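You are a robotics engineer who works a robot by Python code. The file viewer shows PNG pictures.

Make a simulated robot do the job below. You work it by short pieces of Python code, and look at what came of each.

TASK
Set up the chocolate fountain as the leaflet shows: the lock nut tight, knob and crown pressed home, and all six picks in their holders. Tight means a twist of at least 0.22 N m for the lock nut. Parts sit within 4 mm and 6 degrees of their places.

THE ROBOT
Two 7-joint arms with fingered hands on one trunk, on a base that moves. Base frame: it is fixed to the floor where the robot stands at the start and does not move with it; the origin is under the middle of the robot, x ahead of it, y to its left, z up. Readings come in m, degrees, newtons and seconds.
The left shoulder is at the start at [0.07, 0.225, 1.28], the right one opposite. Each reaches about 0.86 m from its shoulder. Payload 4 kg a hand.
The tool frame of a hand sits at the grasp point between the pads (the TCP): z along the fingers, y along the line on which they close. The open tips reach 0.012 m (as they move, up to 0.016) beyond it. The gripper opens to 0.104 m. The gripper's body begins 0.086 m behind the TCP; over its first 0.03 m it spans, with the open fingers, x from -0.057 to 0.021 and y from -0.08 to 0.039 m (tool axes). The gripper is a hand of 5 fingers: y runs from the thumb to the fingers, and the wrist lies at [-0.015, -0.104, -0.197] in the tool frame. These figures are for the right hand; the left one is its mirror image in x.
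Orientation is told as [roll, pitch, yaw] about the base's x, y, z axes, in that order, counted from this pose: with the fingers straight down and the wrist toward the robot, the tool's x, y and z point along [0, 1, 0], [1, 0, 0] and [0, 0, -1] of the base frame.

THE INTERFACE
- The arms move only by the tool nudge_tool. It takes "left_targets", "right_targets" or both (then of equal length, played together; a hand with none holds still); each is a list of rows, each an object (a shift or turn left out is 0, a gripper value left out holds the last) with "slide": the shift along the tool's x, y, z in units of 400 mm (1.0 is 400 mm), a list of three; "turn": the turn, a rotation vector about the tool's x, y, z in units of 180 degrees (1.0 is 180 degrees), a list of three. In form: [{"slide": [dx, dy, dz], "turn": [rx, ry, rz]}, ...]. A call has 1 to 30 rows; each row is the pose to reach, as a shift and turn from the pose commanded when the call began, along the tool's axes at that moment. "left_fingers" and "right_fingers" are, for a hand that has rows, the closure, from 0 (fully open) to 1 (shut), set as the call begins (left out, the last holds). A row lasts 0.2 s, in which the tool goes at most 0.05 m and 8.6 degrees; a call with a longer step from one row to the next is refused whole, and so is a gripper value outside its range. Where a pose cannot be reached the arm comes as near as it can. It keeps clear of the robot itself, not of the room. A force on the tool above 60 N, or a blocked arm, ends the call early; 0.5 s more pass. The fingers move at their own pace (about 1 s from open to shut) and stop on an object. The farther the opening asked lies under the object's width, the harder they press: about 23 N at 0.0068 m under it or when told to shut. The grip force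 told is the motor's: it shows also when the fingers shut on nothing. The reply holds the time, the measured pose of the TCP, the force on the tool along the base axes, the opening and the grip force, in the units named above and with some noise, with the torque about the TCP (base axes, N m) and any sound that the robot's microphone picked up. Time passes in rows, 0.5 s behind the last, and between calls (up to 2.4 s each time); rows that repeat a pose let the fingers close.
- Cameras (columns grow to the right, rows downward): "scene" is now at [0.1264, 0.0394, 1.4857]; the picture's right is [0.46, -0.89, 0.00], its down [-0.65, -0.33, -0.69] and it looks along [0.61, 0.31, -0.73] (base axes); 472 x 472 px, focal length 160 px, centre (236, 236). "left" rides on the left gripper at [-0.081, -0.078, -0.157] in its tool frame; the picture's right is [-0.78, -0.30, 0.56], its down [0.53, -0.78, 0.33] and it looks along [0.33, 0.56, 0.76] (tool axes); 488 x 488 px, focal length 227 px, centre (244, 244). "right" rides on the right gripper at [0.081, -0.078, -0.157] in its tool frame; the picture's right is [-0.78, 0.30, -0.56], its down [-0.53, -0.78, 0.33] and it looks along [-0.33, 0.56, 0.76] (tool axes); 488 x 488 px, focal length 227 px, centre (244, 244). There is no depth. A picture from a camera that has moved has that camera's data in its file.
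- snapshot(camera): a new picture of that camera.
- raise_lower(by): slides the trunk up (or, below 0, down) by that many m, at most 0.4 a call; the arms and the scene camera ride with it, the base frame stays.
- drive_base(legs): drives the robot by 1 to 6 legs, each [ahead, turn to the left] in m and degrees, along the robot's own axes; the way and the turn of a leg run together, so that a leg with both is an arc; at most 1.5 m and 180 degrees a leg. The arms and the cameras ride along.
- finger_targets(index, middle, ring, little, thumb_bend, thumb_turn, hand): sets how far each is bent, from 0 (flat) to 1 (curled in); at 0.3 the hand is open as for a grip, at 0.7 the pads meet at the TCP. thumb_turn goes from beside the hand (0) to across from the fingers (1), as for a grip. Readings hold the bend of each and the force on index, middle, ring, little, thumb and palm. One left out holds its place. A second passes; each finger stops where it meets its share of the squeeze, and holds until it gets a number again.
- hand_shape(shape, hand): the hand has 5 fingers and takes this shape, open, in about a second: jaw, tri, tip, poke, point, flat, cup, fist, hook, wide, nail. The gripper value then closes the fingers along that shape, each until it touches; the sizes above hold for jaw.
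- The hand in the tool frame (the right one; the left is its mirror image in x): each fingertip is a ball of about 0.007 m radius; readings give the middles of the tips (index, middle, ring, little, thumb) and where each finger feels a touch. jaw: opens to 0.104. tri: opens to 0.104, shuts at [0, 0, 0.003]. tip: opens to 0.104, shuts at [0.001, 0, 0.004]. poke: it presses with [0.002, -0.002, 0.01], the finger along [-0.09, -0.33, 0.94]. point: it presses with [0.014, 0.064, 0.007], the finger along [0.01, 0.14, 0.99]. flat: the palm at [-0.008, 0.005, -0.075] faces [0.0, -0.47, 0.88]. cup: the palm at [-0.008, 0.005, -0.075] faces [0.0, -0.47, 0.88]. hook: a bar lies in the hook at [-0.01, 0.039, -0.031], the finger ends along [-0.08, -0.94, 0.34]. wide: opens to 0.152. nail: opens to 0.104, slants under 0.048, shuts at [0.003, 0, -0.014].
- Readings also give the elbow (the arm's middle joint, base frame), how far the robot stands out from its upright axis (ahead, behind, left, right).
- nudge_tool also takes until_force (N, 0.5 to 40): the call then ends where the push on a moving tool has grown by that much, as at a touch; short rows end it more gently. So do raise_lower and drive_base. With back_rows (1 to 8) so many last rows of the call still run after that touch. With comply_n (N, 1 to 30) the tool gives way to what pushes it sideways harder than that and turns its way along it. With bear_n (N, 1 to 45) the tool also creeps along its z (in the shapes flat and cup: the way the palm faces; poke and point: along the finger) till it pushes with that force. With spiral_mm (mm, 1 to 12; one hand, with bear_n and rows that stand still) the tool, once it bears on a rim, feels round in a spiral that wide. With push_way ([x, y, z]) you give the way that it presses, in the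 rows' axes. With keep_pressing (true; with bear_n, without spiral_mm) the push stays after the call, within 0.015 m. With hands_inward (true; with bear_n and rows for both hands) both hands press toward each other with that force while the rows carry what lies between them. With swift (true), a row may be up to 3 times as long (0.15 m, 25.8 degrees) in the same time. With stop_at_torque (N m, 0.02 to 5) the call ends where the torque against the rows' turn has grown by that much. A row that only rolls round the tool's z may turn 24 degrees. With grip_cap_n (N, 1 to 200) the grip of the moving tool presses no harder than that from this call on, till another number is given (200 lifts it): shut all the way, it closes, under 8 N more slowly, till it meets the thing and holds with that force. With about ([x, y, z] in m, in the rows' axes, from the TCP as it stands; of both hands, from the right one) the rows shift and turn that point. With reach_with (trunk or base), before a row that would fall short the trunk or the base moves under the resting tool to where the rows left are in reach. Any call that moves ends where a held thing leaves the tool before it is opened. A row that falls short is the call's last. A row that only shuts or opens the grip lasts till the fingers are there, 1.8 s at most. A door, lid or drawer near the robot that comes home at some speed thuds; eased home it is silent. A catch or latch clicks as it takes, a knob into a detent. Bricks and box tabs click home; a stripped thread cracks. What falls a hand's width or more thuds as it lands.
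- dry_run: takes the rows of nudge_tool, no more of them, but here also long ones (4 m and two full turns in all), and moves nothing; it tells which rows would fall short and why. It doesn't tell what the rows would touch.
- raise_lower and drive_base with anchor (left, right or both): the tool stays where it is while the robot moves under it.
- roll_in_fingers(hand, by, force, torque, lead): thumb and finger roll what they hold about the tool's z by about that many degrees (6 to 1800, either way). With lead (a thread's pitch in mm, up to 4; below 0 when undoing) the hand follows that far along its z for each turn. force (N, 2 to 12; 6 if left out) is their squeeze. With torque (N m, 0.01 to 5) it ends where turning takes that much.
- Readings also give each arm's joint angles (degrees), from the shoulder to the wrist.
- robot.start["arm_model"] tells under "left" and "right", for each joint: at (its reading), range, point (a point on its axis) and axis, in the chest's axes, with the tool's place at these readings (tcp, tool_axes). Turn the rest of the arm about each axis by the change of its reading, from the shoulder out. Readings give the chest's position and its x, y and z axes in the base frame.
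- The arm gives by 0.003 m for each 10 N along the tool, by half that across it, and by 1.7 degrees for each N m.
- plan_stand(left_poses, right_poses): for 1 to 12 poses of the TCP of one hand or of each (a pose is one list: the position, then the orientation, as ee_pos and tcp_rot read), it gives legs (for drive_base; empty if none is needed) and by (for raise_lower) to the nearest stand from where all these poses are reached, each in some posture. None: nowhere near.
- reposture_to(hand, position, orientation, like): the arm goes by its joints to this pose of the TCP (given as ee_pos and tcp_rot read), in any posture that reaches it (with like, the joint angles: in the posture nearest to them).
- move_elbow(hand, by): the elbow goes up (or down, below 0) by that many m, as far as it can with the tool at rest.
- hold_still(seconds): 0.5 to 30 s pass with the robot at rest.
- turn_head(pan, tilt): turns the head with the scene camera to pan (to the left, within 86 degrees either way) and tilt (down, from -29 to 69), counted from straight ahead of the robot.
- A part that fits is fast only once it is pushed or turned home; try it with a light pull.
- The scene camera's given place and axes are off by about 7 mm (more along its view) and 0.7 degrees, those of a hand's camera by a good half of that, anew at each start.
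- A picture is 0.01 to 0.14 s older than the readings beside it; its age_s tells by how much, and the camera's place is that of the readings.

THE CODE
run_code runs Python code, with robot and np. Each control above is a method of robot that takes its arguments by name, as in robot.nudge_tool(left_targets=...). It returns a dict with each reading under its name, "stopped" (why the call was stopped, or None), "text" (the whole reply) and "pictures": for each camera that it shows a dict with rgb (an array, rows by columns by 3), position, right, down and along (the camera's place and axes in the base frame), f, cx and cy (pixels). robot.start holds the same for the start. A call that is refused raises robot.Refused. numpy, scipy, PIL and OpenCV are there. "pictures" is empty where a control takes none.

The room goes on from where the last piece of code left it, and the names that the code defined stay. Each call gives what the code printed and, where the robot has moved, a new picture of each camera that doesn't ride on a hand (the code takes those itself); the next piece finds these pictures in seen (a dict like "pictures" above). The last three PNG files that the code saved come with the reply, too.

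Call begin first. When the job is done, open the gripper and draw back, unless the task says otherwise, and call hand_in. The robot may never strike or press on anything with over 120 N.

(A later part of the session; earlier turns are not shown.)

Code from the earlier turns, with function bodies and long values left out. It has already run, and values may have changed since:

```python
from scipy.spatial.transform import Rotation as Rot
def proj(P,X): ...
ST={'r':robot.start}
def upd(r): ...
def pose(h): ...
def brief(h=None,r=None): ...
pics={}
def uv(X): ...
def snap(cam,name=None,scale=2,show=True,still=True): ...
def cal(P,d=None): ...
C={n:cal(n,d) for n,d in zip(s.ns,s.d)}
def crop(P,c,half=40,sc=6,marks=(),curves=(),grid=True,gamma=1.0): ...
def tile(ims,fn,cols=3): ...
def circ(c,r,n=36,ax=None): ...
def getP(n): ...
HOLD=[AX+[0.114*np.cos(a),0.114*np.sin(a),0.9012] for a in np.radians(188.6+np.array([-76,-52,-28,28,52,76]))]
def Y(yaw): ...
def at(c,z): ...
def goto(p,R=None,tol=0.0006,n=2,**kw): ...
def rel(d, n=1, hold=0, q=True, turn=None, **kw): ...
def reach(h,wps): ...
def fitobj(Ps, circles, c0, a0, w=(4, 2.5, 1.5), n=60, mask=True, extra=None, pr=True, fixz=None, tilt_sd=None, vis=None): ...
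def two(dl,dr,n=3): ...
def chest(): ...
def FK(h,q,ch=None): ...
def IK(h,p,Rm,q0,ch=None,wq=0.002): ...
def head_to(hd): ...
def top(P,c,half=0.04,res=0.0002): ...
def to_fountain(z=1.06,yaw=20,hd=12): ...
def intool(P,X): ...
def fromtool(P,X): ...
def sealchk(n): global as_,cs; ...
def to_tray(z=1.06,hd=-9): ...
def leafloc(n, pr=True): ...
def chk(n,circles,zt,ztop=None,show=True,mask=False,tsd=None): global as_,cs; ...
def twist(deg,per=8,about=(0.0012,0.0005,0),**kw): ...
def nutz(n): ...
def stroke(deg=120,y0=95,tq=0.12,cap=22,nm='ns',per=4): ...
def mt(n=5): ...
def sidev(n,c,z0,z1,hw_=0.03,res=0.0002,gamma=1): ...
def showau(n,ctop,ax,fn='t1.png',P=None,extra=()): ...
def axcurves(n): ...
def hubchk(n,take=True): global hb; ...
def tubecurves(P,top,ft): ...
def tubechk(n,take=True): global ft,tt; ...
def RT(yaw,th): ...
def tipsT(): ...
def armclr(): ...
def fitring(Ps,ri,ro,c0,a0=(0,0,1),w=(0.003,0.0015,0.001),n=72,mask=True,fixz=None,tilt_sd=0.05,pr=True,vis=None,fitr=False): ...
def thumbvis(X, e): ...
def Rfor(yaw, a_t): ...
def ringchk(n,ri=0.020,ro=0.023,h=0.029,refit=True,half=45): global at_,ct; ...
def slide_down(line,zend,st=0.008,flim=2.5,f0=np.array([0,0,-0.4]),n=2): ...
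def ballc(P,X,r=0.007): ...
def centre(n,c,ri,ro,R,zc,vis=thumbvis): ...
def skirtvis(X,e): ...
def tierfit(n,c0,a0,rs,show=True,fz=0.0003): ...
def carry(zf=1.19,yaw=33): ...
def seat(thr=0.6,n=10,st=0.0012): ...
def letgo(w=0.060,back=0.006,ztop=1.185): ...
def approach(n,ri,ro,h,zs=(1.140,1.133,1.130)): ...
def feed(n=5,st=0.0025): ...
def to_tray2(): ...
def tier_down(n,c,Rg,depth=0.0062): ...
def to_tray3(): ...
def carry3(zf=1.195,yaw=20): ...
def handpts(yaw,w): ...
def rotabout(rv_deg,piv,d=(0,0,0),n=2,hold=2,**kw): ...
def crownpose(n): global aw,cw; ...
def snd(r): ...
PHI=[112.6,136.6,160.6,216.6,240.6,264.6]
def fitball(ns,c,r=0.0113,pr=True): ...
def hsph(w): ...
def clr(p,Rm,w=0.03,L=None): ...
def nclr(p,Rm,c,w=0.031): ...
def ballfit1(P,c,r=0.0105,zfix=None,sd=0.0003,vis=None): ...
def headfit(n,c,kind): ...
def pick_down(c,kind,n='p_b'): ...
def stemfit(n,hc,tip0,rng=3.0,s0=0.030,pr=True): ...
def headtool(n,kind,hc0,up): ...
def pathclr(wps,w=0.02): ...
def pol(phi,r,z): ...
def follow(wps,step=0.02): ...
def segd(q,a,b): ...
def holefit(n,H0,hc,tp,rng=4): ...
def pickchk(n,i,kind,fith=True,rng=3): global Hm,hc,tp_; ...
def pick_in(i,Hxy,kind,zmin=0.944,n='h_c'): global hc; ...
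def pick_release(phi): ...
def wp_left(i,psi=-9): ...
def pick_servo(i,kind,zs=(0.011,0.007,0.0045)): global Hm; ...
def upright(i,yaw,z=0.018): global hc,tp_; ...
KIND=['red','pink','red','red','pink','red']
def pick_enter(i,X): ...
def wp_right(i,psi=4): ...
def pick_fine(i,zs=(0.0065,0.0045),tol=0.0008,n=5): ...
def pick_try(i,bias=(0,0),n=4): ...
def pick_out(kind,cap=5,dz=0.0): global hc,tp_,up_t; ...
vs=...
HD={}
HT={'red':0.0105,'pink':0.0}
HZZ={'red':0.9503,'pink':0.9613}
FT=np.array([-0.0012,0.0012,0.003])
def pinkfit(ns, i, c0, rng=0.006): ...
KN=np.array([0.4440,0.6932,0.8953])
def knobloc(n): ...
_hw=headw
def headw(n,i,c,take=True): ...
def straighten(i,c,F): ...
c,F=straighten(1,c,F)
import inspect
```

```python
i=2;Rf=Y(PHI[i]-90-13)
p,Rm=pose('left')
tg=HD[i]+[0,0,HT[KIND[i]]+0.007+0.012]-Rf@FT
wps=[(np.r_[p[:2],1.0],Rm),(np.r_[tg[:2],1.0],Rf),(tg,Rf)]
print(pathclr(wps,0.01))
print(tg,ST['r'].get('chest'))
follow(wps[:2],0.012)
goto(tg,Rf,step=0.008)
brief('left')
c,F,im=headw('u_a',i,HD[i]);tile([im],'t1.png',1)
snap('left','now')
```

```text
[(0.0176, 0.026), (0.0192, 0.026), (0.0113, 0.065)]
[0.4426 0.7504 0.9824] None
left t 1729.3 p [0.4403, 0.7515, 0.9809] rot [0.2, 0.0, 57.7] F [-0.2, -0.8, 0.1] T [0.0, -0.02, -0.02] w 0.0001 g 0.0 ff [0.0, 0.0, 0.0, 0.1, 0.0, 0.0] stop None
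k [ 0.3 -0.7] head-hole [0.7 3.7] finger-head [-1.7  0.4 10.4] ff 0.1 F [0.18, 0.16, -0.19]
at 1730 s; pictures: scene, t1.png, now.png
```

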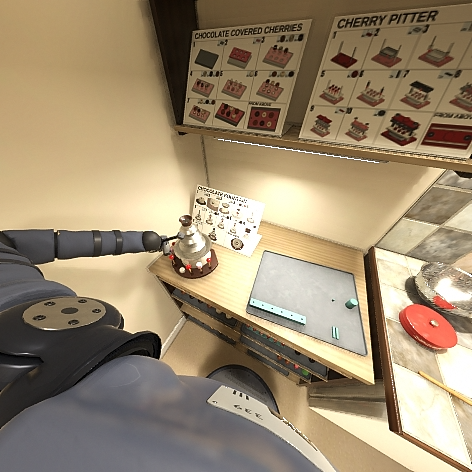

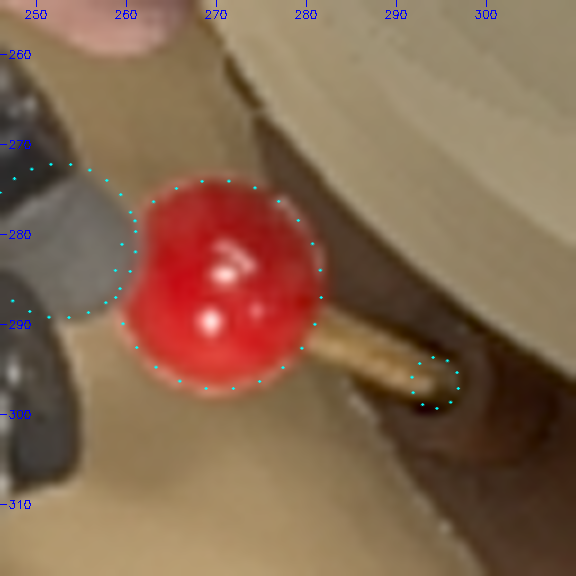

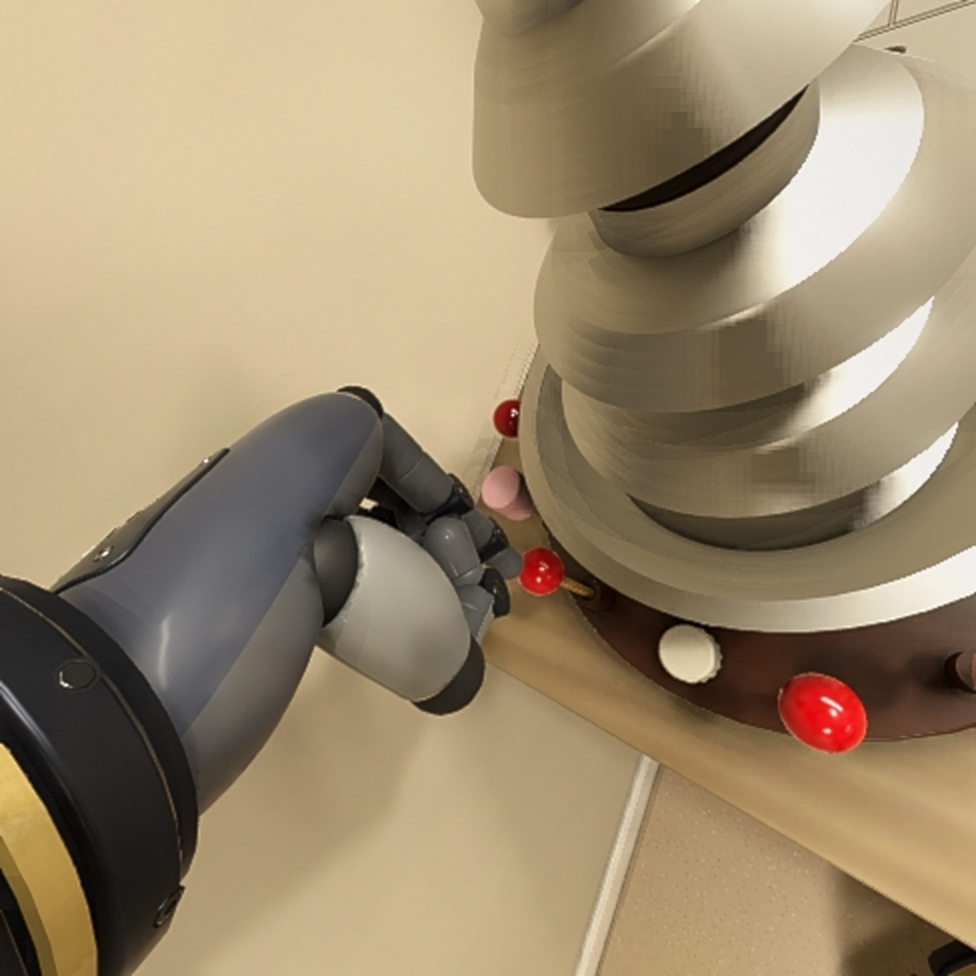

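```python
c,F=straighten(2,c,F)
brief('left')
```

```text
k [1.1 0.5] head-hole [1.  4.1] finger-head [-0.3  0.1  6.1] ff 0.0 F [-0.08, -0.3, -0.33]
k [0.1 0.7] head-hole [1.1 4. ] finger-head [0.6 0.9 3.8] ff 0.1 F [-0.04, 0.09, 0.12]
k [-0.3 -0.3] head-hole [0.8 3.8] finger-head [ 0.6 -0.1  2.9] ff 0.0 F [0.04, 0.14, 0.28]
k [-0.3  0.3] head-hole [0.9 4.3] finger-head [0.2 0.1 2.4] ff 0.0 F [-0.05, 0.21, -0.19]
k [-0.4  0.3] head-hole [0.8 4.2] finger-head [0.2 0.1 2.4] ff 0.1 F [-0.21, -0.06, 0.12]
k [0.5 0.6] head-hole [0.7 3.8] finger-head [0.2 1.  0.1] ff 0.0 F [-0.11, 0.17, -0.15]
k [0.2 0.2] head-hole [1.  4.1] finger-head [-0.6  0.1  1.5] ff 0.0 F [-0.2, -0.1, 0.23]
k [-0.   0.5] head-hole [1.4 3.7] finger-head [-0.4 -0.  -0.4] ff 0.0 F [0.11, -0.01, -0.23]
k [-0.1  0.5] head-hole [1.5 3.7] finger-head [-0.4 -0.  -0.5] ff 0.1 F [0.34, 0.09, -0.02]
k [0.  0.4] head-hole [0.7 3.6] finger-head [ 0.6  0.1 -0.6] ff 2.2 F [0.22, 0.42, 1.67]
k [-0.3 -0. ] head-hole [0.7 3.5] finger-head [-0.8 -2.3 -0.3] ff 1.7 F [-0.32, -0.45, 2.64]
k [-0.2  0.4] head-hole [-0.9 -1.3] finger-head [ 1.7  2.3 -1.3] ff 0.9 F [0.01, -0.08, 0.58]
k [-0.8 -0.3] head-hole [-0.3 -1.6] finger-head [ 1.4  3.  -1.6] ff 0.9 F [0.09, 0.4, 0.51]
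k [ 0.2 -0.2] head-hole [-1.4 -0.3] finger-head [ 2.   2.5 -1.2] ff 0.3 F [-0.29, 0.01, 0.77]
k [-0.7  0.3] head-hole [ 0.2 -0.2] finger-head [ 1.9  2.4 -1.4] ff 0.9 F [0.28, -0.07, 0.54]
k [ 0.7 -0.4] head-hole [0.5 2. ] finger-head [ 1.9 -0.3 11. ] ff 0.0 F [-0.27, -0.27, -0.06]
left t 1749.0 p [0.442, 0.7487, 0.9819] rot [0.2, 0.0, 57.8] F [0.0, 0.5, 0.1] T [0.01, 0.01, 0.0] w 0.0001 g 0.0 ff [0.0, 0.0, 0.0, 0.0, 0.0, 0.0] stop None
at 1749 s; pictures: scene, t1.png
```

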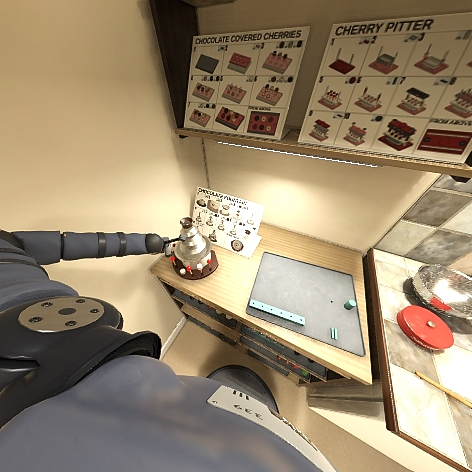

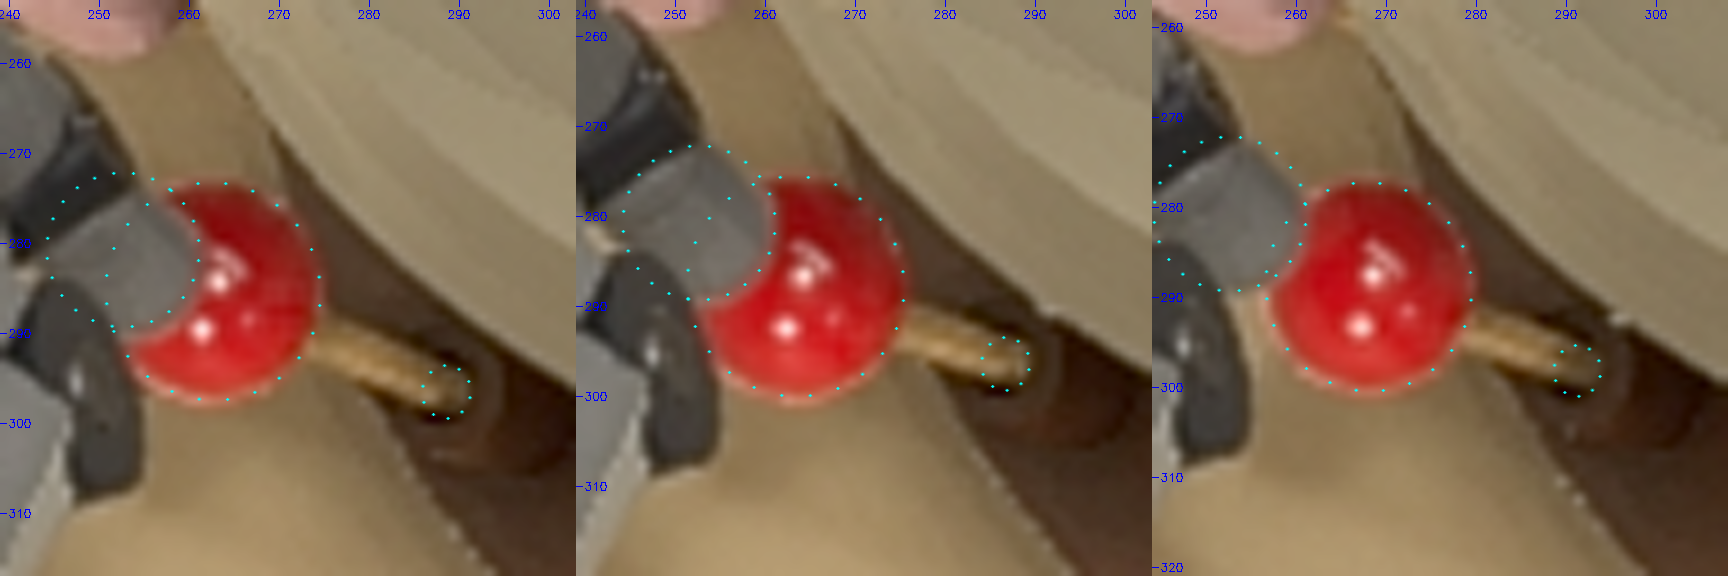

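```python
upd(robot.hold_still(seconds=3))
c,F,im=headw('u_c',2,c)
i=3;Rf=RT(PHI[i]-270+4,-20)
p,Rm=pose('left')
tg=HD[i]+[0,0,HT[KIND[i]]+0.007+0.012]-Rf@FT
print(Rot.from_matrix(Rm.T@Rf).magnitude()*57.3)
wps=[(np.r_[p[:2],1.03],Rm),(pol(180,0.16,1.05),RT(30,-5)),(pol(200,0.17,1.05),RT(-10,-15)),(pol(216,0.15,1.04),Rf),(np.r_[tg[:2],1.0],Rf),(tg,Rf)]
print(pathclr(wps,0.01))
```

```text
k [ 0.7 -0.4] head-hole [0.5 2. ] finger-head [ 1.9 -0.2 10.9] ff 0.1 F [-0.24, -0.06, 0.41]
108.46098964246413
[(0.011, 0.067), (0.0204, 0.067), (0.0637, 0.097), (0.0518, 0.138), (0.0181, 0.121), (0.0105, 0.121)]
at 1753 s; pictures: scene
```

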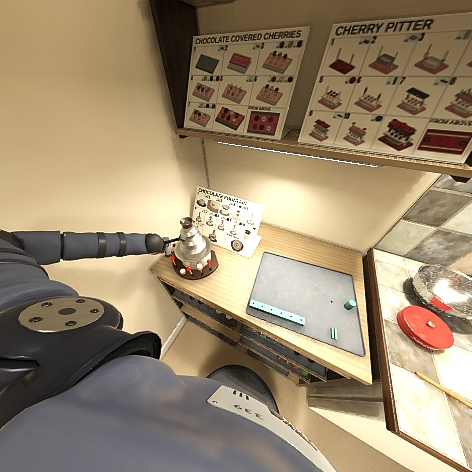

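```python
print(reach('left',wps))
print(ST['r']['text'])
```

```text
(True, 'every row is in reach')
time: 1752.5
left_ee_pos: [0.442, 0.7487, 0.9818]
left_tcp_rot: [0.2, 0.0, 57.8]
left_wrist_force: [0.2, -0.5, 0.9]
left_mean force: [-0.24, -0.06, 0.41]
left_ft_torque: [-0.02, -0.01, -0.01]
left_width: 0.0001
left_gripper_force: 0.1
left_shape: poke
left_bend: [0.71, 0.93, 0.95, 0.96, 1.0, 1.0]
left_finger forces: [0.1, 0.1, 0.0, 0.0, 0.0, 0.1]
left_fingertips: [[-0.0016, 0.0009, 0.003], [0.0092, -0.0034, -0.0469], [0.0246, -0.008, -0.0547], [0.038, -0.008, -0.0609], [-0.0056, -0.003, -0.0406]]
left_joint angles: [40.9, 85.9, -77.2, 107.9, 28.6, -53.7, 98.2]
left_elbow: [0.1229, 0.707, 1.3535]
right_ee_pos: [0.5094, -0.2363, 1.323]
right_tcp_rot: [-0.3, -0.4, -0.2]
right_wrist_force: [0.3, -0.4, -0.2]
right_mean force: [0.07, 0.04, 0.52]
right_ft_torque: [0.0, -0.03, 0.01]
right_width: 0.0275
right_gripper_force: 0.2
right_shape: tri
right_bend: [0.6, 0.6, 0.95, 0.96, 0.59, 1.0]
right_finger forces: [0.1, 0.1, 0.0, 0.0, 0.0, 0.0]
right_fingertips: [[0.0079, 0.0201, 0.0045], [-0.0089, 0.0203, 0.0037], [-0.0246, -0.0077, -0.0554], [-0.0375, -0.0094, -0.0609], [0.0001, -0.0204, 0.0033]]
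right_joint angles: [68.4, 136.6, -48.8, 136.0, 105.8, -60.9, 22.2]
right_elbow: [0.108, -0.3352, 1.4778]
trunk travel left (down, up): [-0.879, 0.061]
robot x, y, heading: [0.1458, 0.1481, 12.4]
stands out: [0.466, 0.27, 0.616, 0.539]
chest position: [0.1427, 0.1476, 1.3816]
chest axes: [[0.9762, 0.2168, -0.0001], [-0.2168, 0.9762, 0.0], [0.0, 0.0, 1.0]]
head pan, tilt: [25.0, 44.9]
at 1753 s; pictures: scene
```

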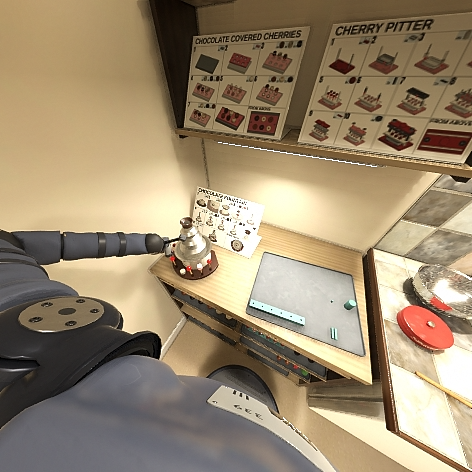

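```python
for w in wps[:-1]:
    follow([w],0.02)
    e=np.array(ST['r']['left_elbow']);print(uv(e),ST['r']['left_wrist_force'])
    if uv(e)[1]>0.70: raise RuntimeError('elbow')
goto(tg,Rf,step=0.008)
brief('left')
c,F,im=headw('u_a',i,HD[i]);tile([im],'t1.png',1)
snap('left','now')
```

```text
[0.2415 0.6742 1.3756] [-0.2, 0.4, 0.0]
[0.1923 0.6653 1.4356] [0.4, 0.0, -0.4]
[0.1931 0.6635 1.4506] [-0.1, -0.4, -0.3]
[0.2736 0.6601 1.4781] [-0.2, -0.2, 0.6]
[0.2971 0.6589 1.4395] [0.0, 0.6, 0.3]
left t 1761.9 p [0.4549, 0.6424, 0.9838] rot [20.3, -0.4, -49.5] F [-0.4, 0.2, -0.2] T [0.0, -0.02, 0.0] w 0.0001 g 0.0 ff [0.0, 0.0, 0.0, 0.1, 0.1, 0.0] stop None
k [-1.2 -0.7] head-hole [-3.8  1.2] finger-head [-0.1 -1.  12.2] ff 0.0 F [0.18, 0.1, -0.15]
at 1763 s; pictures: scene, t1.png, now.png
```

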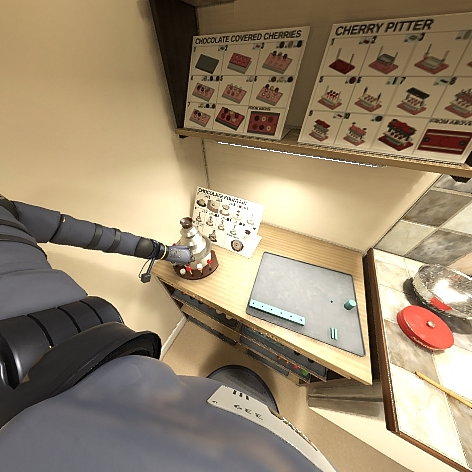

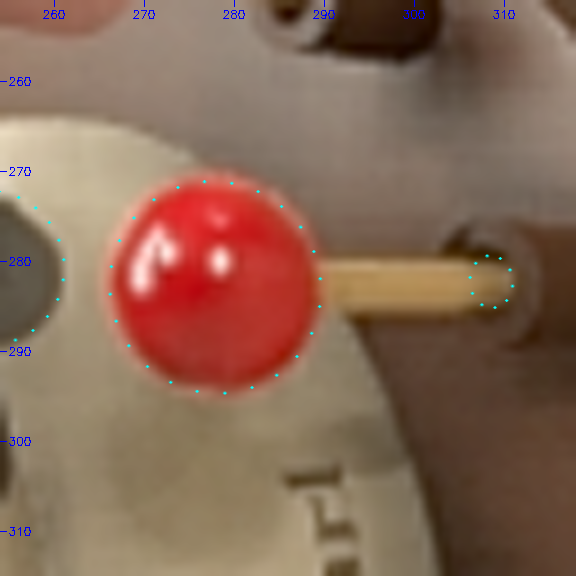

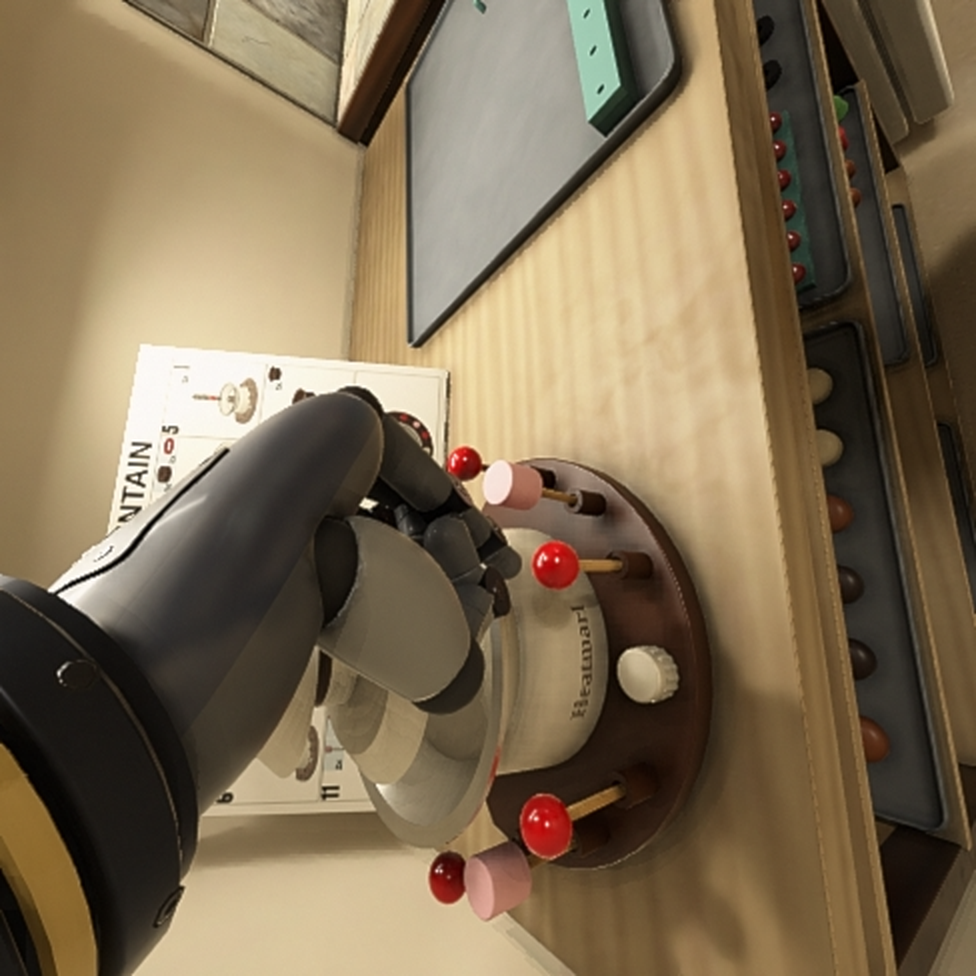

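```python
t2=at(HOLD[3],HZZ['red'])+[0.001,0,0.0165]-Rf@FT
print(clr(t2,Rf,0.01),clr(tg-[0,0,0.013],Rf,0.01))
if clr(t2,Rf,0.01)[0]>0.006:
    c,F=straighten(3,c,F)
    brief('left')
```

```text
(np.float64(0.0092), 0, np.float64(0.123)) (np.float64(0.0115), 0, np.float64(0.121))
k [-1.4 -0.9] head-hole [-3.8  1. ] finger-head [-0.4 -0.9  7.4] ff 0.0 F [-0.01, -0.17, 0.1]
k [-1.1  0. ] head-hole [-3.9  1. ] finger-head [ 1.1 -0.4  2.5] ff 0.0 F [-0.08, 0.2, 0.0]
k [-0.9  0.3] head-hole [-4.2  1.3] finger-head [ 0.5 -0.1  0.7] ff 0.0 F [0.25, 0.3, -0.03]
k [ 0.4 -0.1] head-hole [-4.3  2.4] finger-head [ 1.1 -0.3 -0.7] ff 0.8 F [0.65, -0.1, 0.86]
k [-0.6 -0.1] head-hole [-4.   1.8] finger-head [ 2.  -0.4  0.1] ff 0.0 F [0.32, -0.2, 0.38]
k [-1.8 -0.3] head-hole [-3.8  1.8] finger-head [ 1.2 -1.1  0.4] ff 0.6 F [0.36, -0.2, 0.82]
k [-1.2 -0.2] head-hole [-3.8  1.6] finger-head [ 2.3 -1.4 -0.4] ff 0.0 F [-0.06, 0.27, 0.01]
k [-1.2 -0.3] head-hole [-4.   1.3] finger-head [ 3.1 -2.1 -0.4] ff 0.1 F [-0.18, 0.59, -0.08]
k [-1.2 -0.2] head-hole [-3.2  1.8] finger-head [ 3.5 -2.2 -0.8] ff 0.0 F [0.27, -0.04, 0.06]
k [-0.4 -0.3] head-hole [-2.5  1.1] finger-head [ 3.4 -2.3 -0.6] ff 0.2 F [-0.01, 0.48, 0.39]
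k [-1.5 -0.2] head-hole [-1.5  0.9] finger-head [ 3.8 -2.5 -1.1] ff 0.5 F [0.39, 0.06, 1.38]
k [-1.   0.3] head-hole [-3.9  2.3] finger-head [ 8.4 -4.  -2.8] ff 0.0 F [-0.17, 0.05, 0.03]
k [-0.7  0.2] head-hole [-4.   2.5] finger-head [10.1 -4.1 -3.3] ff 0.0 F [-0.32, 0.06, -0.03]
k [-2.  -0.5] head-hole [-3.8  2.1] finger-head [ 9.4 -5.1 -2.3] ff 0.0 F [0.07, -0.04, 0.19]
k [-1.3 -0.4] head-hole [-3.7  2.3] finger-head [10.4 -5.8 -2.5] ff 0.0 F [0.28, 0.31, -0.02]
k [-1.2 -0.7] head-hole [-3.9  2.4] finger-head [11.7 -6.8 -2.4] ff 0.1 F [-0.06, -0.35, 0.0]
k [-2.1  0.2] head-hole [-3.6  2.4] finger-head [10.8 -7.5  9.8] ff 0.0 F [0.02, -0.07, 0.07]
left t 1781.6 p [0.4676, 0.6364, 0.981] rot [20.2, -0.6, -49.6] F [0.8, 0.2, -0.5] T [0.0, 0.0, -0.02] w 0.0001 g 0.1 ff [0.0, 0.1, 0.0, 0.0, 0.1, 0.0] stop None
at 1782 s; pictures: scene, t1.png
```

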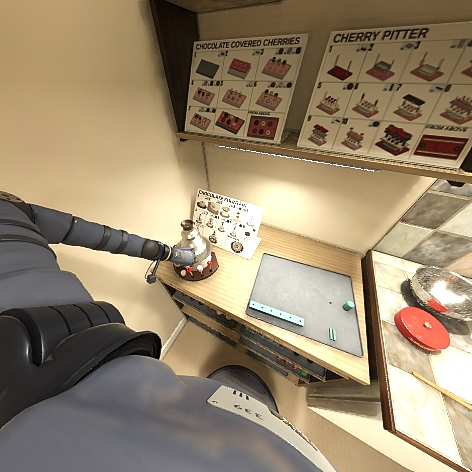

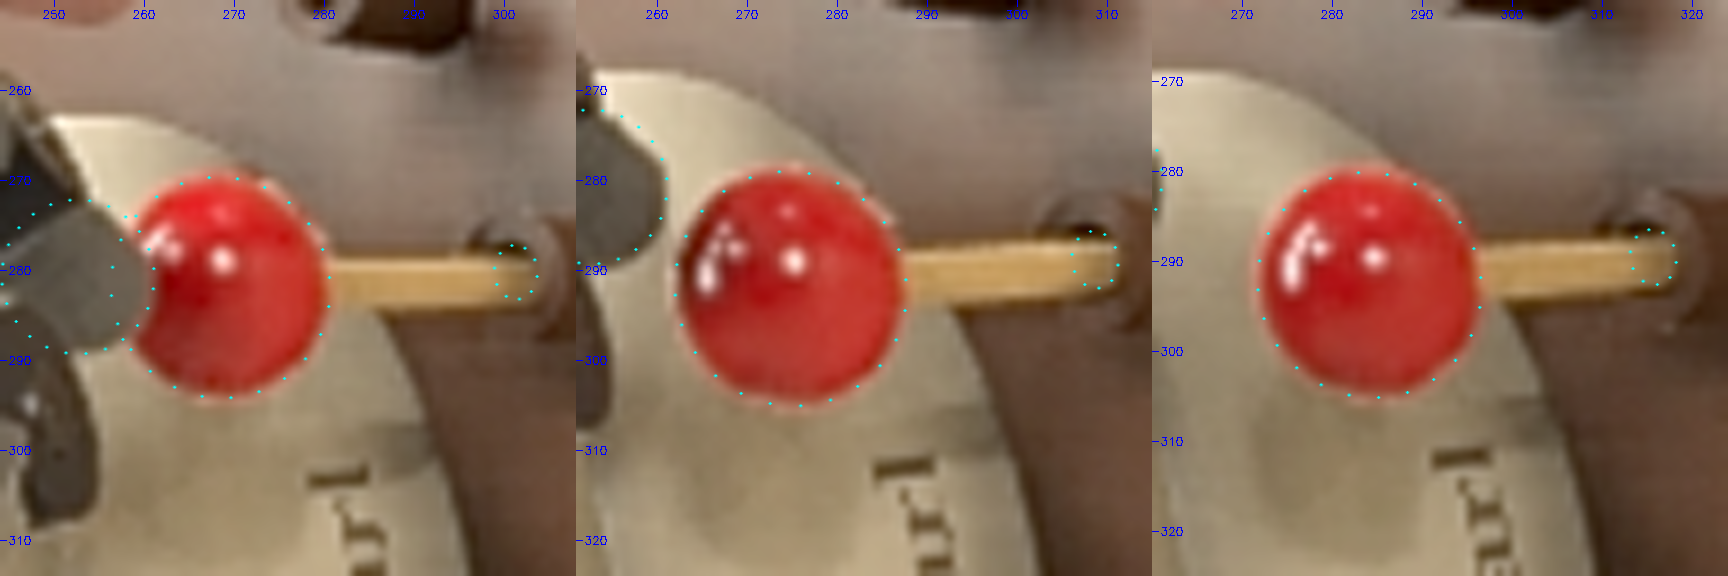

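```python
def straighten2(i,c,F,off=0.0025,over=0.0007):
    ims=[];top_=lambda c:c+[0,0,HT[KIND[i]]+0.007]
    ln=(c-HOLD[i])[:2];u_=ln/np.linalg.norm(ln);tgt=HOLD[i][:2]-over*u_;o=np.r_[u_*off,0]
    for gap in (0.009,0.006,0.003):
        rel((top_(c)+o+[0,0,gap]-F)*[0.8,0.8,1],2,1);c,F,im=headw('u_b',i,c)
    for k in range(9):
        if ST['r']['left_finger forces'][0]>0.5: break
        rel(np.r_[(c+o-F)[:2]*0.3,-0.0007],1,1);c,F,im=headw('u_b',i,c)
    ims.append(im)
    for k in range(14):
        d=tgt-c[:2];n_=np.linalg.norm(d);ff=ST['r']['left_finger forces'][0]
        if (n_<0.0008) or np.linalg.norm((F-c)[:2])>0.0065: break
        rel(np.r_[d/n_*min(n_*0.5,0.001),np.clip((ff-1.5)*0.0003,-0.0004,0.0003)],1,1);c,F,im=headw('u_b',i,c)
    ims.append(im)
    upd(robot.raise_lower(by=0.012));c,F,im=headw('u_c',i,c);ims.append(im)
    tile(ims,'t1.png',3);HD[i]=c;return c,F
print(ST['r']['trunk travel left (down, up)'])
c,F=straighten2(3,c,F)
brief('left')
```

```text
[-0.891, 0.049]
k [-0.3 -0.4] head-hole [-3.8  2.4] finger-head [2.1 0.9 8.1] ff 0.0 F [-0.35, 0.17, 0.53]
k [-0.7 -0. ] head-hole [-3.9  2.5] finger-head [-1.   1.   6.6] ff 0.1 F [0.36, 0.15, 0.24]
k [-0.9 -0.4] head-hole [-3.7  2.4] finger-head [-2.8  1.8  3.9] ff 0.0 F [0.29, -0.27, -0.16]
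k [-1.2 -0.6] head-hole [-3.4  2.2] finger-head [-3.2  1.1  3.6] ff 0.1 F [-0.26, 0.06, -0.34]
k [-1.9 -0.3] head-hole [-3.9  2.3] finger-head [-2.7  1.1  2.1] ff 0.0 F [-0.27, -0.27, -0.07]
k [-0.5 -0.3] head-hole [-3.2  2.2] finger-head [-3.   1.3  1.3] ff 0.3 F [0.0, -0.55, -0.4]
k [-0.5 -0.2] head-hole [-3.3  2.4] finger-head [-3.   1.1  1.2] ff 0.1 F [-0.09, -0.05, -0.03]
k [-1.4 -0.5] head-hole [-3.6  2.4] finger-head [-2.   0.   0.3] ff 4.0 F [0.14, -0.05, 2.97]
k [-0.8 -0.1] head-hole [-1.1  0.8] finger-head [-2.9  1.5  0.2] ff 2.7 F [-0.09, 0.17, 3.19]
k [-0.8 -0. ] head-hole [-0.5  0.2] finger-head [-3.4  2.   0.2] ff 3.0 F [-0.02, -0.2, 3.32]
k [-0.5 -0.5] head-hole [1.1 0.1] finger-head [-4.5  2.7  0.7] ff 1.3 F [-0.22, -0.19, 1.64]
k [-1.7  0.1] head-hole [-0.1  0.2] finger-head [-4.1  2.8 13.2] ff 0.0 F [-0.03, -0.08, 0.27]
left t 1796.2 p [0.4559, 0.6442, 0.9845] rot [20.2, -0.5, -49.5] F [0.5, 0.8, 0.7] T [-0.01, -0.03, 0.01] w 0.0001 g 0.0 ff [0.0, 0.1, 0.0, 0.0, 0.0, 0.0] stop None
at 1796 s; pictures: scene, t1.png
```

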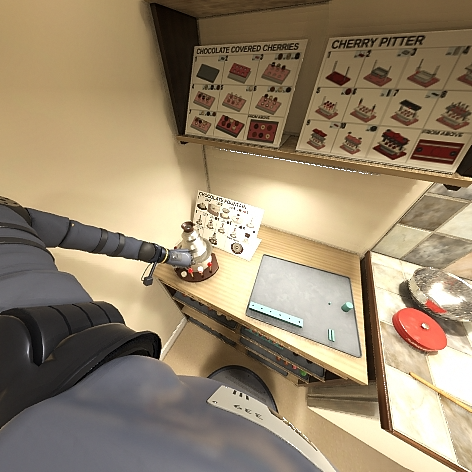

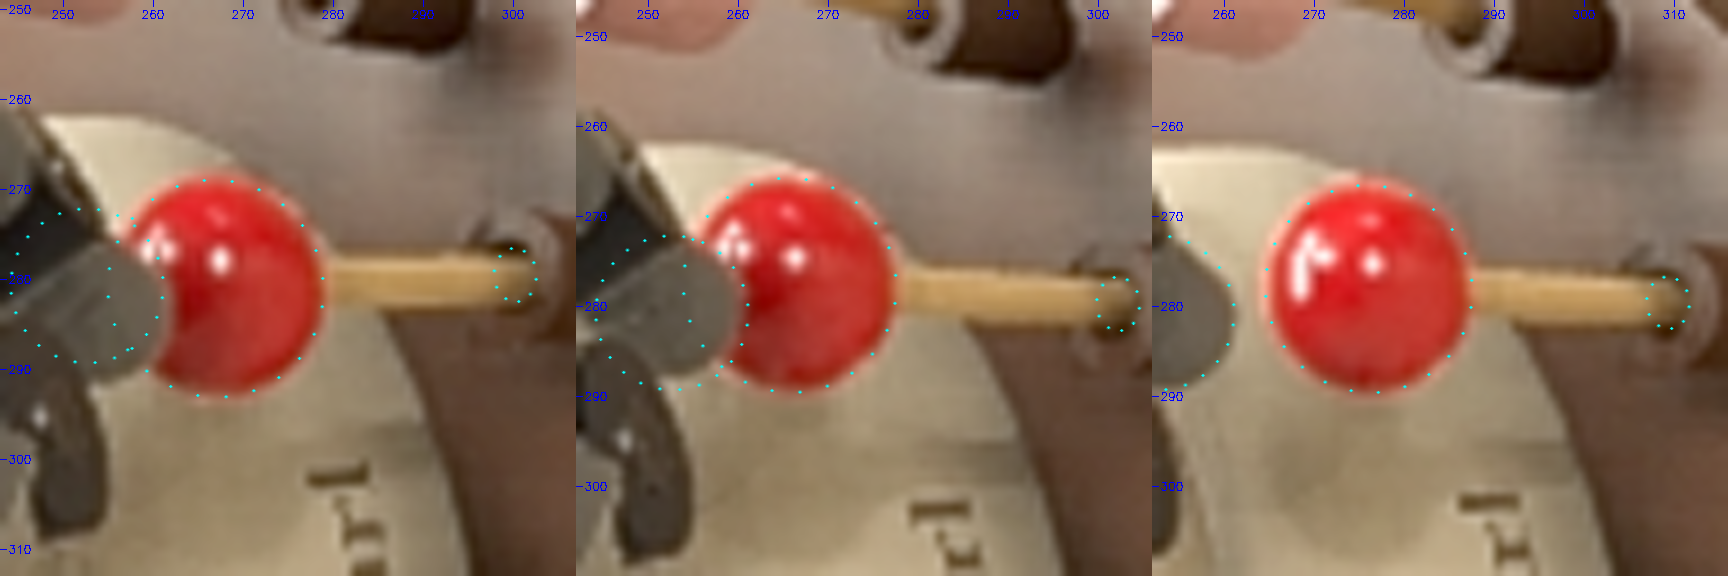

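```python
i=4;Rf=RT(PHI[i]-270+4,-20)
p,Rm=pose('left')
tg=HD[i]+[0,0,HT[KIND[i]]+0.007+0.012]-Rf@FT
wps=[(np.r_[p[:2],1.0],Rm),(np.r_[tg[:2],1.0],Rf),(tg,Rf)]
pc=pathclr(wps,0.01);print(pc,reach('left',wps))
if min(a for a,b in pc)>0.007:
    follow(wps[:2],0.012)
    goto(tg,Rf,step=0.008)
    brief('left')
    c,F,im=headw('u_a',i,HD[i]);tile([im],'t1.png',1)
    snap('left','now')
```

```text
[(0.0102, 0.118), (0.0155, 0.118), (0.0124, 0.207)] (False, 'left hand would fall short: row 5 (row 5: joint 1 at its end (1 is at the shoulder); short by 0.007 m and 0.0 degrees; another posture of the arm reaches the last pose; with reach_with the robot looks for a place from which the rows are in reach)')
Traceback (most recent call last):
  File "code221", line 8, in <module>
    goto(tg,Rf,step=0.008)
    ~~~~^^^^^^^^^^^^^^^^^^
  File "code27", line 7, in goto
    r=move('left',p,R,q=True,**kw)
  File "code33", line 12, in move
    if not ok: raise RuntimeError(t)
               ^^^^^^^^^^^^^^^^^^^^^
RuntimeError: left hand would fall short: row 1 (row 1: joint 1 at its end (1 is at the shoulder); short by 0.005 m and 0.0 degrees; another posture of the arm reaches the last pose; with reach_with the robot looks for a place from which the rows are in reach)
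at 1799 s; pictures: scene
```

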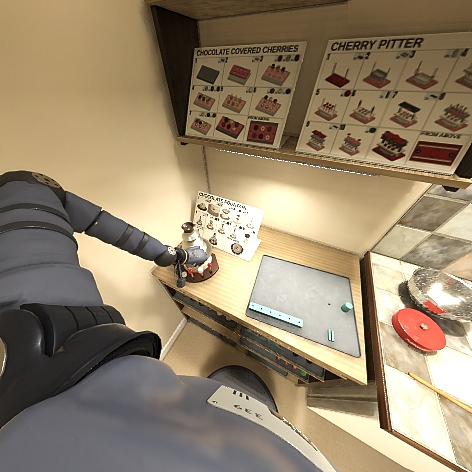

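```python
brief('left');print(ST['r']['left_joint angles'],uv(np.array(ST['r']['left_elbow'])))
r=upd(robot.raise_lower(by=-0.06,anchor='left'));brief('left');print(r['stopped'],ST['r']['left_joint angles'],uv(np.array(ST['r']['left_elbow'])))
print(reach('left',[(tg-[0,0,0.016],Rf)]))
```

```text
left t 1798.7 p [0.4915, 0.6066, 0.9977] rot [20.3, 0.4, -25.4] F [0.1, -0.1, -0.1] T [-0.01, 0.0, -0.02] w 0.0001 g 0.1 ff [0.0, 0.0, 0.0, 0.1, 0.1, 0.0] stop None
[-67.6, 115.4, 12.2, 114.8, -18.0, -25.7, 88.7] [0.3706 0.6421 1.4454]
left t 1800.4 p [0.4912, 0.6069, 0.9977] rot [20.2, 0.4, -25.6] F [-0.2, -0.5, -0.6] T [0.0, 0.05, -0.01] w 0.0001 g 0.2 ff [0.0, 0.0, 0.0, 0.0, 0.0, 0.0] stop None
None [-45.4, 119.0, -3.8, 122.0, -11.3, -22.8, 87.3] [0.3566 0.6298 1.4455]
(True, 'every row is in reach')
at 1800 s; pictures: scene
```

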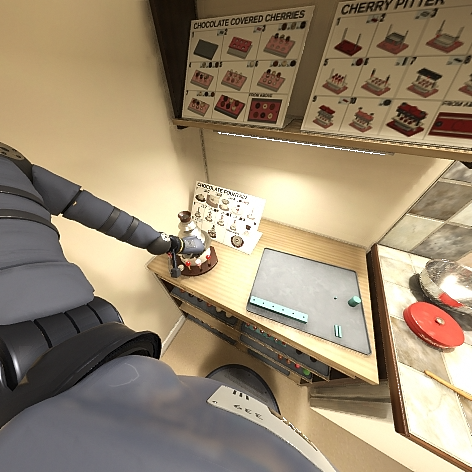

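```python
goto(tg,Rf,step=0.008)
brief('left')
c,F,im=headw('u_a',i,HD[i]);tile([im],'t1.png',1)
snap('left','now')
```

```text
left t 1802.2 p [0.4891, 0.6082, 0.9834] rot [19.9, -0.1, -25.5] F [0.1, -0.8, -0.6] T [0.02, 0.0, -0.01] w 0.0001 g 0.1 ff [0.1, 0.0, 0.0, 0.0, 0.0, 0.0] stop None
k [-0.4 -0.9] head-hole [-3.8 -3.4] finger-head [-1.1  1.1 12.3] ff 0.0 F [0.29, 0.09, 0.2]
at 1803 s; pictures: scene, t1.png, now.png
```

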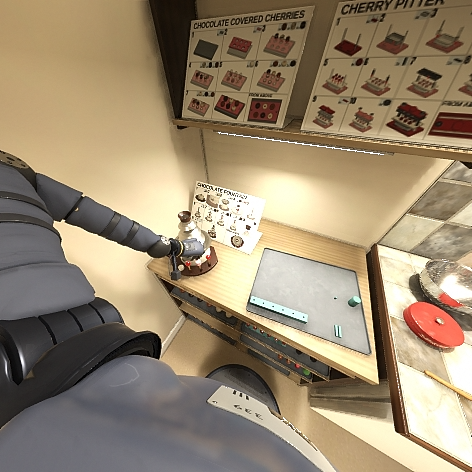

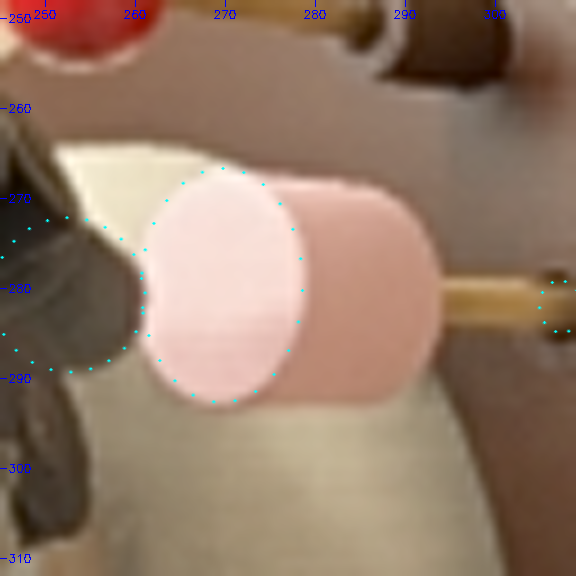

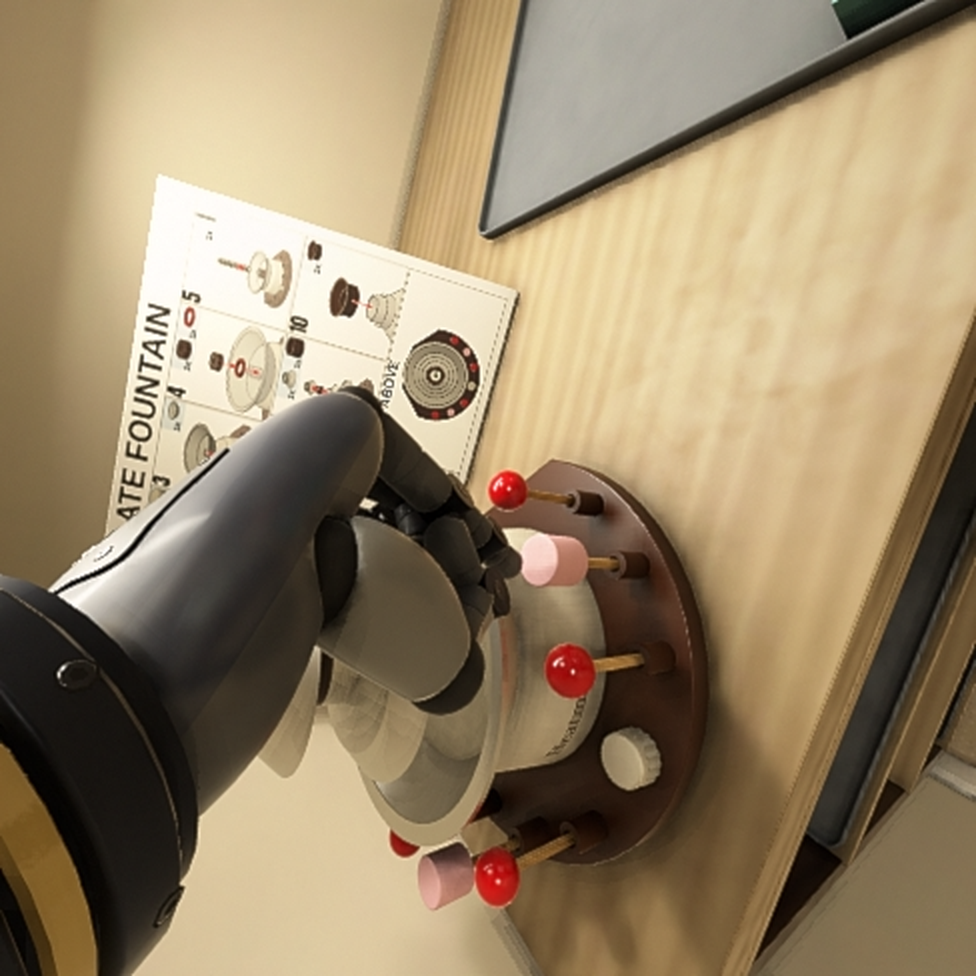

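```python
c,F=straighten2(4,c,F,off=0.001,over=-0.0003)
brief('left')
```

```text
k [-0.6 -0.4] head-hole [-3.4 -3.2] finger-head [-0.   0.1  9.8] ff 0.1 F [0.03, -0.22, -0.3]
k [-1.3 -1.1] head-hole [-3.4 -3.8] finger-head [-0.9 -0.5  6. ] ff 0.1 F [-0.01, -0.2, 0.01]
k [-0.5 -0.6] head-hole [-4.4 -2.8] finger-head [ 0.6 -0.6  2.2] ff 0.0 F [0.04, 0.3, -0.07]
k [-1.3 -1. ] head-hole [-5.4 -2. ] finger-head [ 1.2 -1.4  1.6] ff 1.1 F [0.08, 0.19, 1.31]
k [-1.4 -1.2] head-hole [-0.2 -2.6] finger-head [-2.9 -0.6  2.3] ff 4.4 F [0.0, 0.28, 2.5]
k [-0.2 -0.3] head-hole [-3.2 -1.4] finger-head [-0.1 -1.7  1.8] ff 3.2 F [0.44, 0.14, 3.25]
k [-0.9 -0.7] head-hole [-2.2 -0.4] finger-head [-0.3 -2.   1.9] ff 1.9 F [0.17, 0.57, 1.45]
k [-1.3 -1.2] head-hole [-1.4 -1.2] finger-head [-0.1 -2.3  2.3] ff 0.4 F [0.17, 0.44, 1.2]
k [-1.1 -1. ] head-hole [-0.8 -4.2] finger-head [0.4 1.5 2.1] ff 0.5 F [0.09, 0.14, 0.75]
k [-0.7 -0.6] head-hole [-1.6 -4.2] finger-head [0.6 1.8 2.1] ff 3.2 F [-0.12, -0.11, 2.65]
k [-0.3 -0.7] head-hole [-0.4 -2.6] finger-head [0.2 1.6 2.3] ff 2.5 F [0.21, -0.26, 2.93]
k [-0.6  0.5] head-hole [-1.2 -0.2] finger-head [1.  1.8 1.2] ff 1.1 F [0.52, 0.03, 1.14]
k [-1.6 -0.9] head-hole [ 2.8 -1.2] finger-head [-2.8  2.3  2.2] ff 2.1 F [0.05, 0.12, 2.09]
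k [-1.4 -0.2] head-hole [-1.6  0. ] finger-head [0.6 1.2 2.4] ff 3.0 F [-0.04, -0.17, 2.12]
k [-1.7 -1. ] head-hole [ 1.2 -3.2] finger-head [-0.5  5.   2.4] ff 0.1 F [0.13, -0.03, 0.19]
k [-1.1 -0.2] head-hole [ 2. -3.] finger-head [-2.3  5.9  1.8] ff 2.1 F [0.35, 0.35, 2.33]
k [-0.2 -0.1] head-hole [ 2.8 -3.4] finger-head [-4.4  6.2  2.3] ff 2.0 F [-0.12, 0.56, 1.73]
k [-0.4  0.5] head-hole [ 1.2 -3.6] finger-head [-2.2  7.3 13.2] ff 0.0 F [-0.05, -0.03, 0.15]
left t 1826.3 p [0.4933, 0.6131, 0.9856] rot [20.0, -0.1, -25.5] F [0.1, 0.2, 0.6] T [0.0, 0.02, -0.02] w 0.0001 g 0.1 ff [0.0, 0.1, 0.0, 0.0, 0.0, 0.0] stop None
at 1826 s; pictures: scene, t1.png
```

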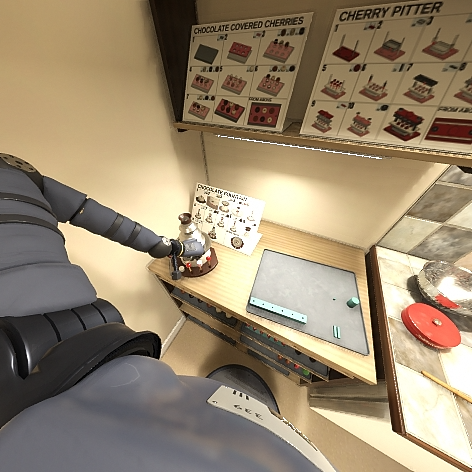

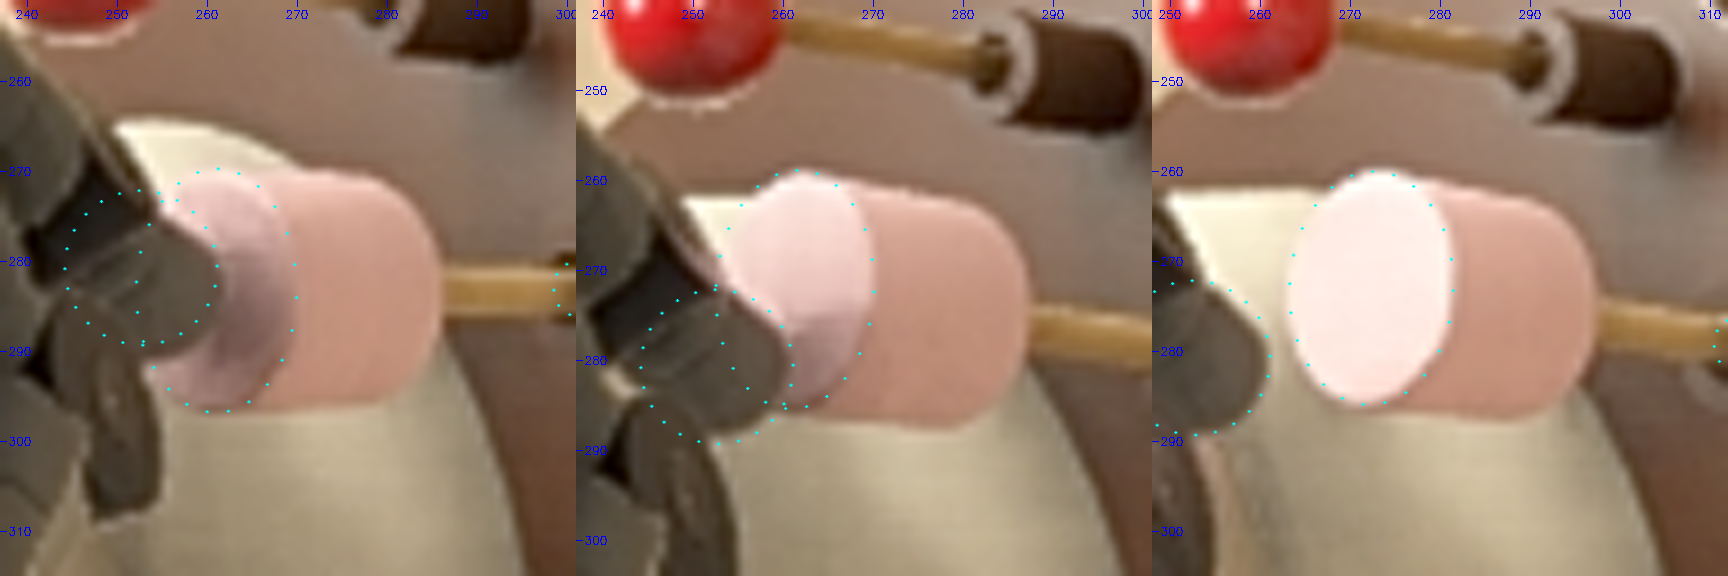

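```python
p,Rm=pose('left')
sv=[(pol(264.6,0.15,1.05),RT(0,-20)),(pol(240,0.17,1.07),RT(-15,-10)),(pol(205,0.19,1.08),RT(-10,0)),(pol(170,0.17,1.07),RT(10,0)),(pol(150,0.15,1.06),RT(30,0)),(pol(128,0.125,1.05),RT(25,0))]
w0=[(np.r_[p[:2],1.02],Rm)]
print(pathclr(w0+sv,0.01))
follow(w0,0.012)
for k,w in enumerate(sv):
    follow([w],0.025)
    upd(robot.hold_still(seconds=0.5))
    snap('left','fin%d'%k,show=False)
    print(k,(knobloc('fin%d'%k)[:3]*1000).round(1),uv(np.array(ST['r']['left_elbow'])))
print(vs)
```

```text
[(0.0083, 0.202), (0.0179, 0.202), (0.0525, 0.239), (0.0771, 0.133), (0.0776, 0.06), (0.056, 0.025), (0.0292, 0.014)]
0 [-0.6 -0.9  0. ] [0.4336 0.5716 1.488 ]
1 [-0.5 -1.2  0. ] [0.3255 0.6293 1.5062]
2 [-1.5 -1.   0. ] [0.2192 0.6299 1.5188]
3 [ 0.1 -0.6  0. ] [0.2328 0.6363 1.5108]
4 [1.  0.1 0. ] [0.2745 0.6405 1.5028]
5 [-0.2 -0.7  0. ] [0.3355 0.63   1.4882]
{0: ['fin4', 'fin5', 'fin1'], 1: ['fin3', 'fin4', 'fin5', 'fin1'], 2: ['fin0', 'fin1', 'fin3', 'fin4', 'fin5'], 3: ['fin0', 'fin1', 'fin2', 'fin3', 'fin4'], 4: ['fin0', 'fin1', 'fin2', 'fin3'], 5: ['fin0', 'fin1', 'fin2', 'fin3']}
at 1841 s; pictures: scene
```

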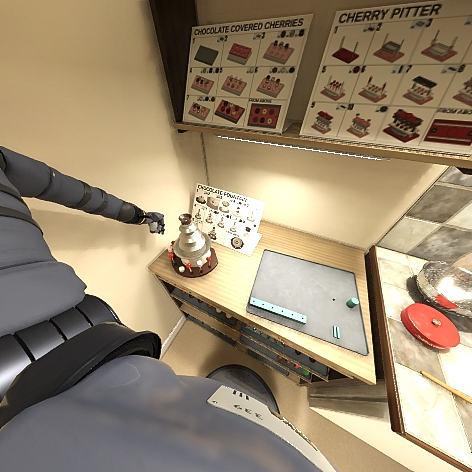

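```python
ims=[]
for i in range(6):
    if KIND[i]=='red': c,_=fitball(vs[i],HD[i],0.0105,pr=False)
    else: c=pinkfit(vs[i],i,at(HOLD[i],HZZ['pink']))
    d=(c-HOLD[i])[:2]
    print(i,KIND[i],(d*1000).round(1),'z %.4f'%c[2],'lean %.1f'%np.degrees(np.arctan(np.linalg.norm(d)/(c[2]-0.891))))
    HD[i]=c
    for n in vs[i][:3]:
        P=getP(n)
        ims.append(crop(P,proj(P,(c+HOLD[i])/2),40,4,curves=[ballc(P,c,0.0105) if KIND[i]=='red' else proj(P,circ(c,0.0113,24)),proj(P,circ(HOLD[i],0.003,10))],gamma=0.7))
tile(ims,'t1.png',6)
from PIL import Image
Image.fromarray(pics['fin2']['rgb']).resize((976,976),Image.LANCZOS).save('f2.png')
```

```text
0 red [-0.6 -0.6] z 0.9489 lean 0.9
1 pink [0.2 0. ] z 0.9613 lean 0.2
2 red [0.5 2.2] z 0.9500 lean 2.2
3 red [0. 0.] z 0.9500 lean 0.0
4 pink [ 1. -4.] z 0.9613 lean 3.4
5 red [ 1.  -0.3] z 0.9494 lean 1.0
at 1841 s; pictures: t1.png, f2.png
```

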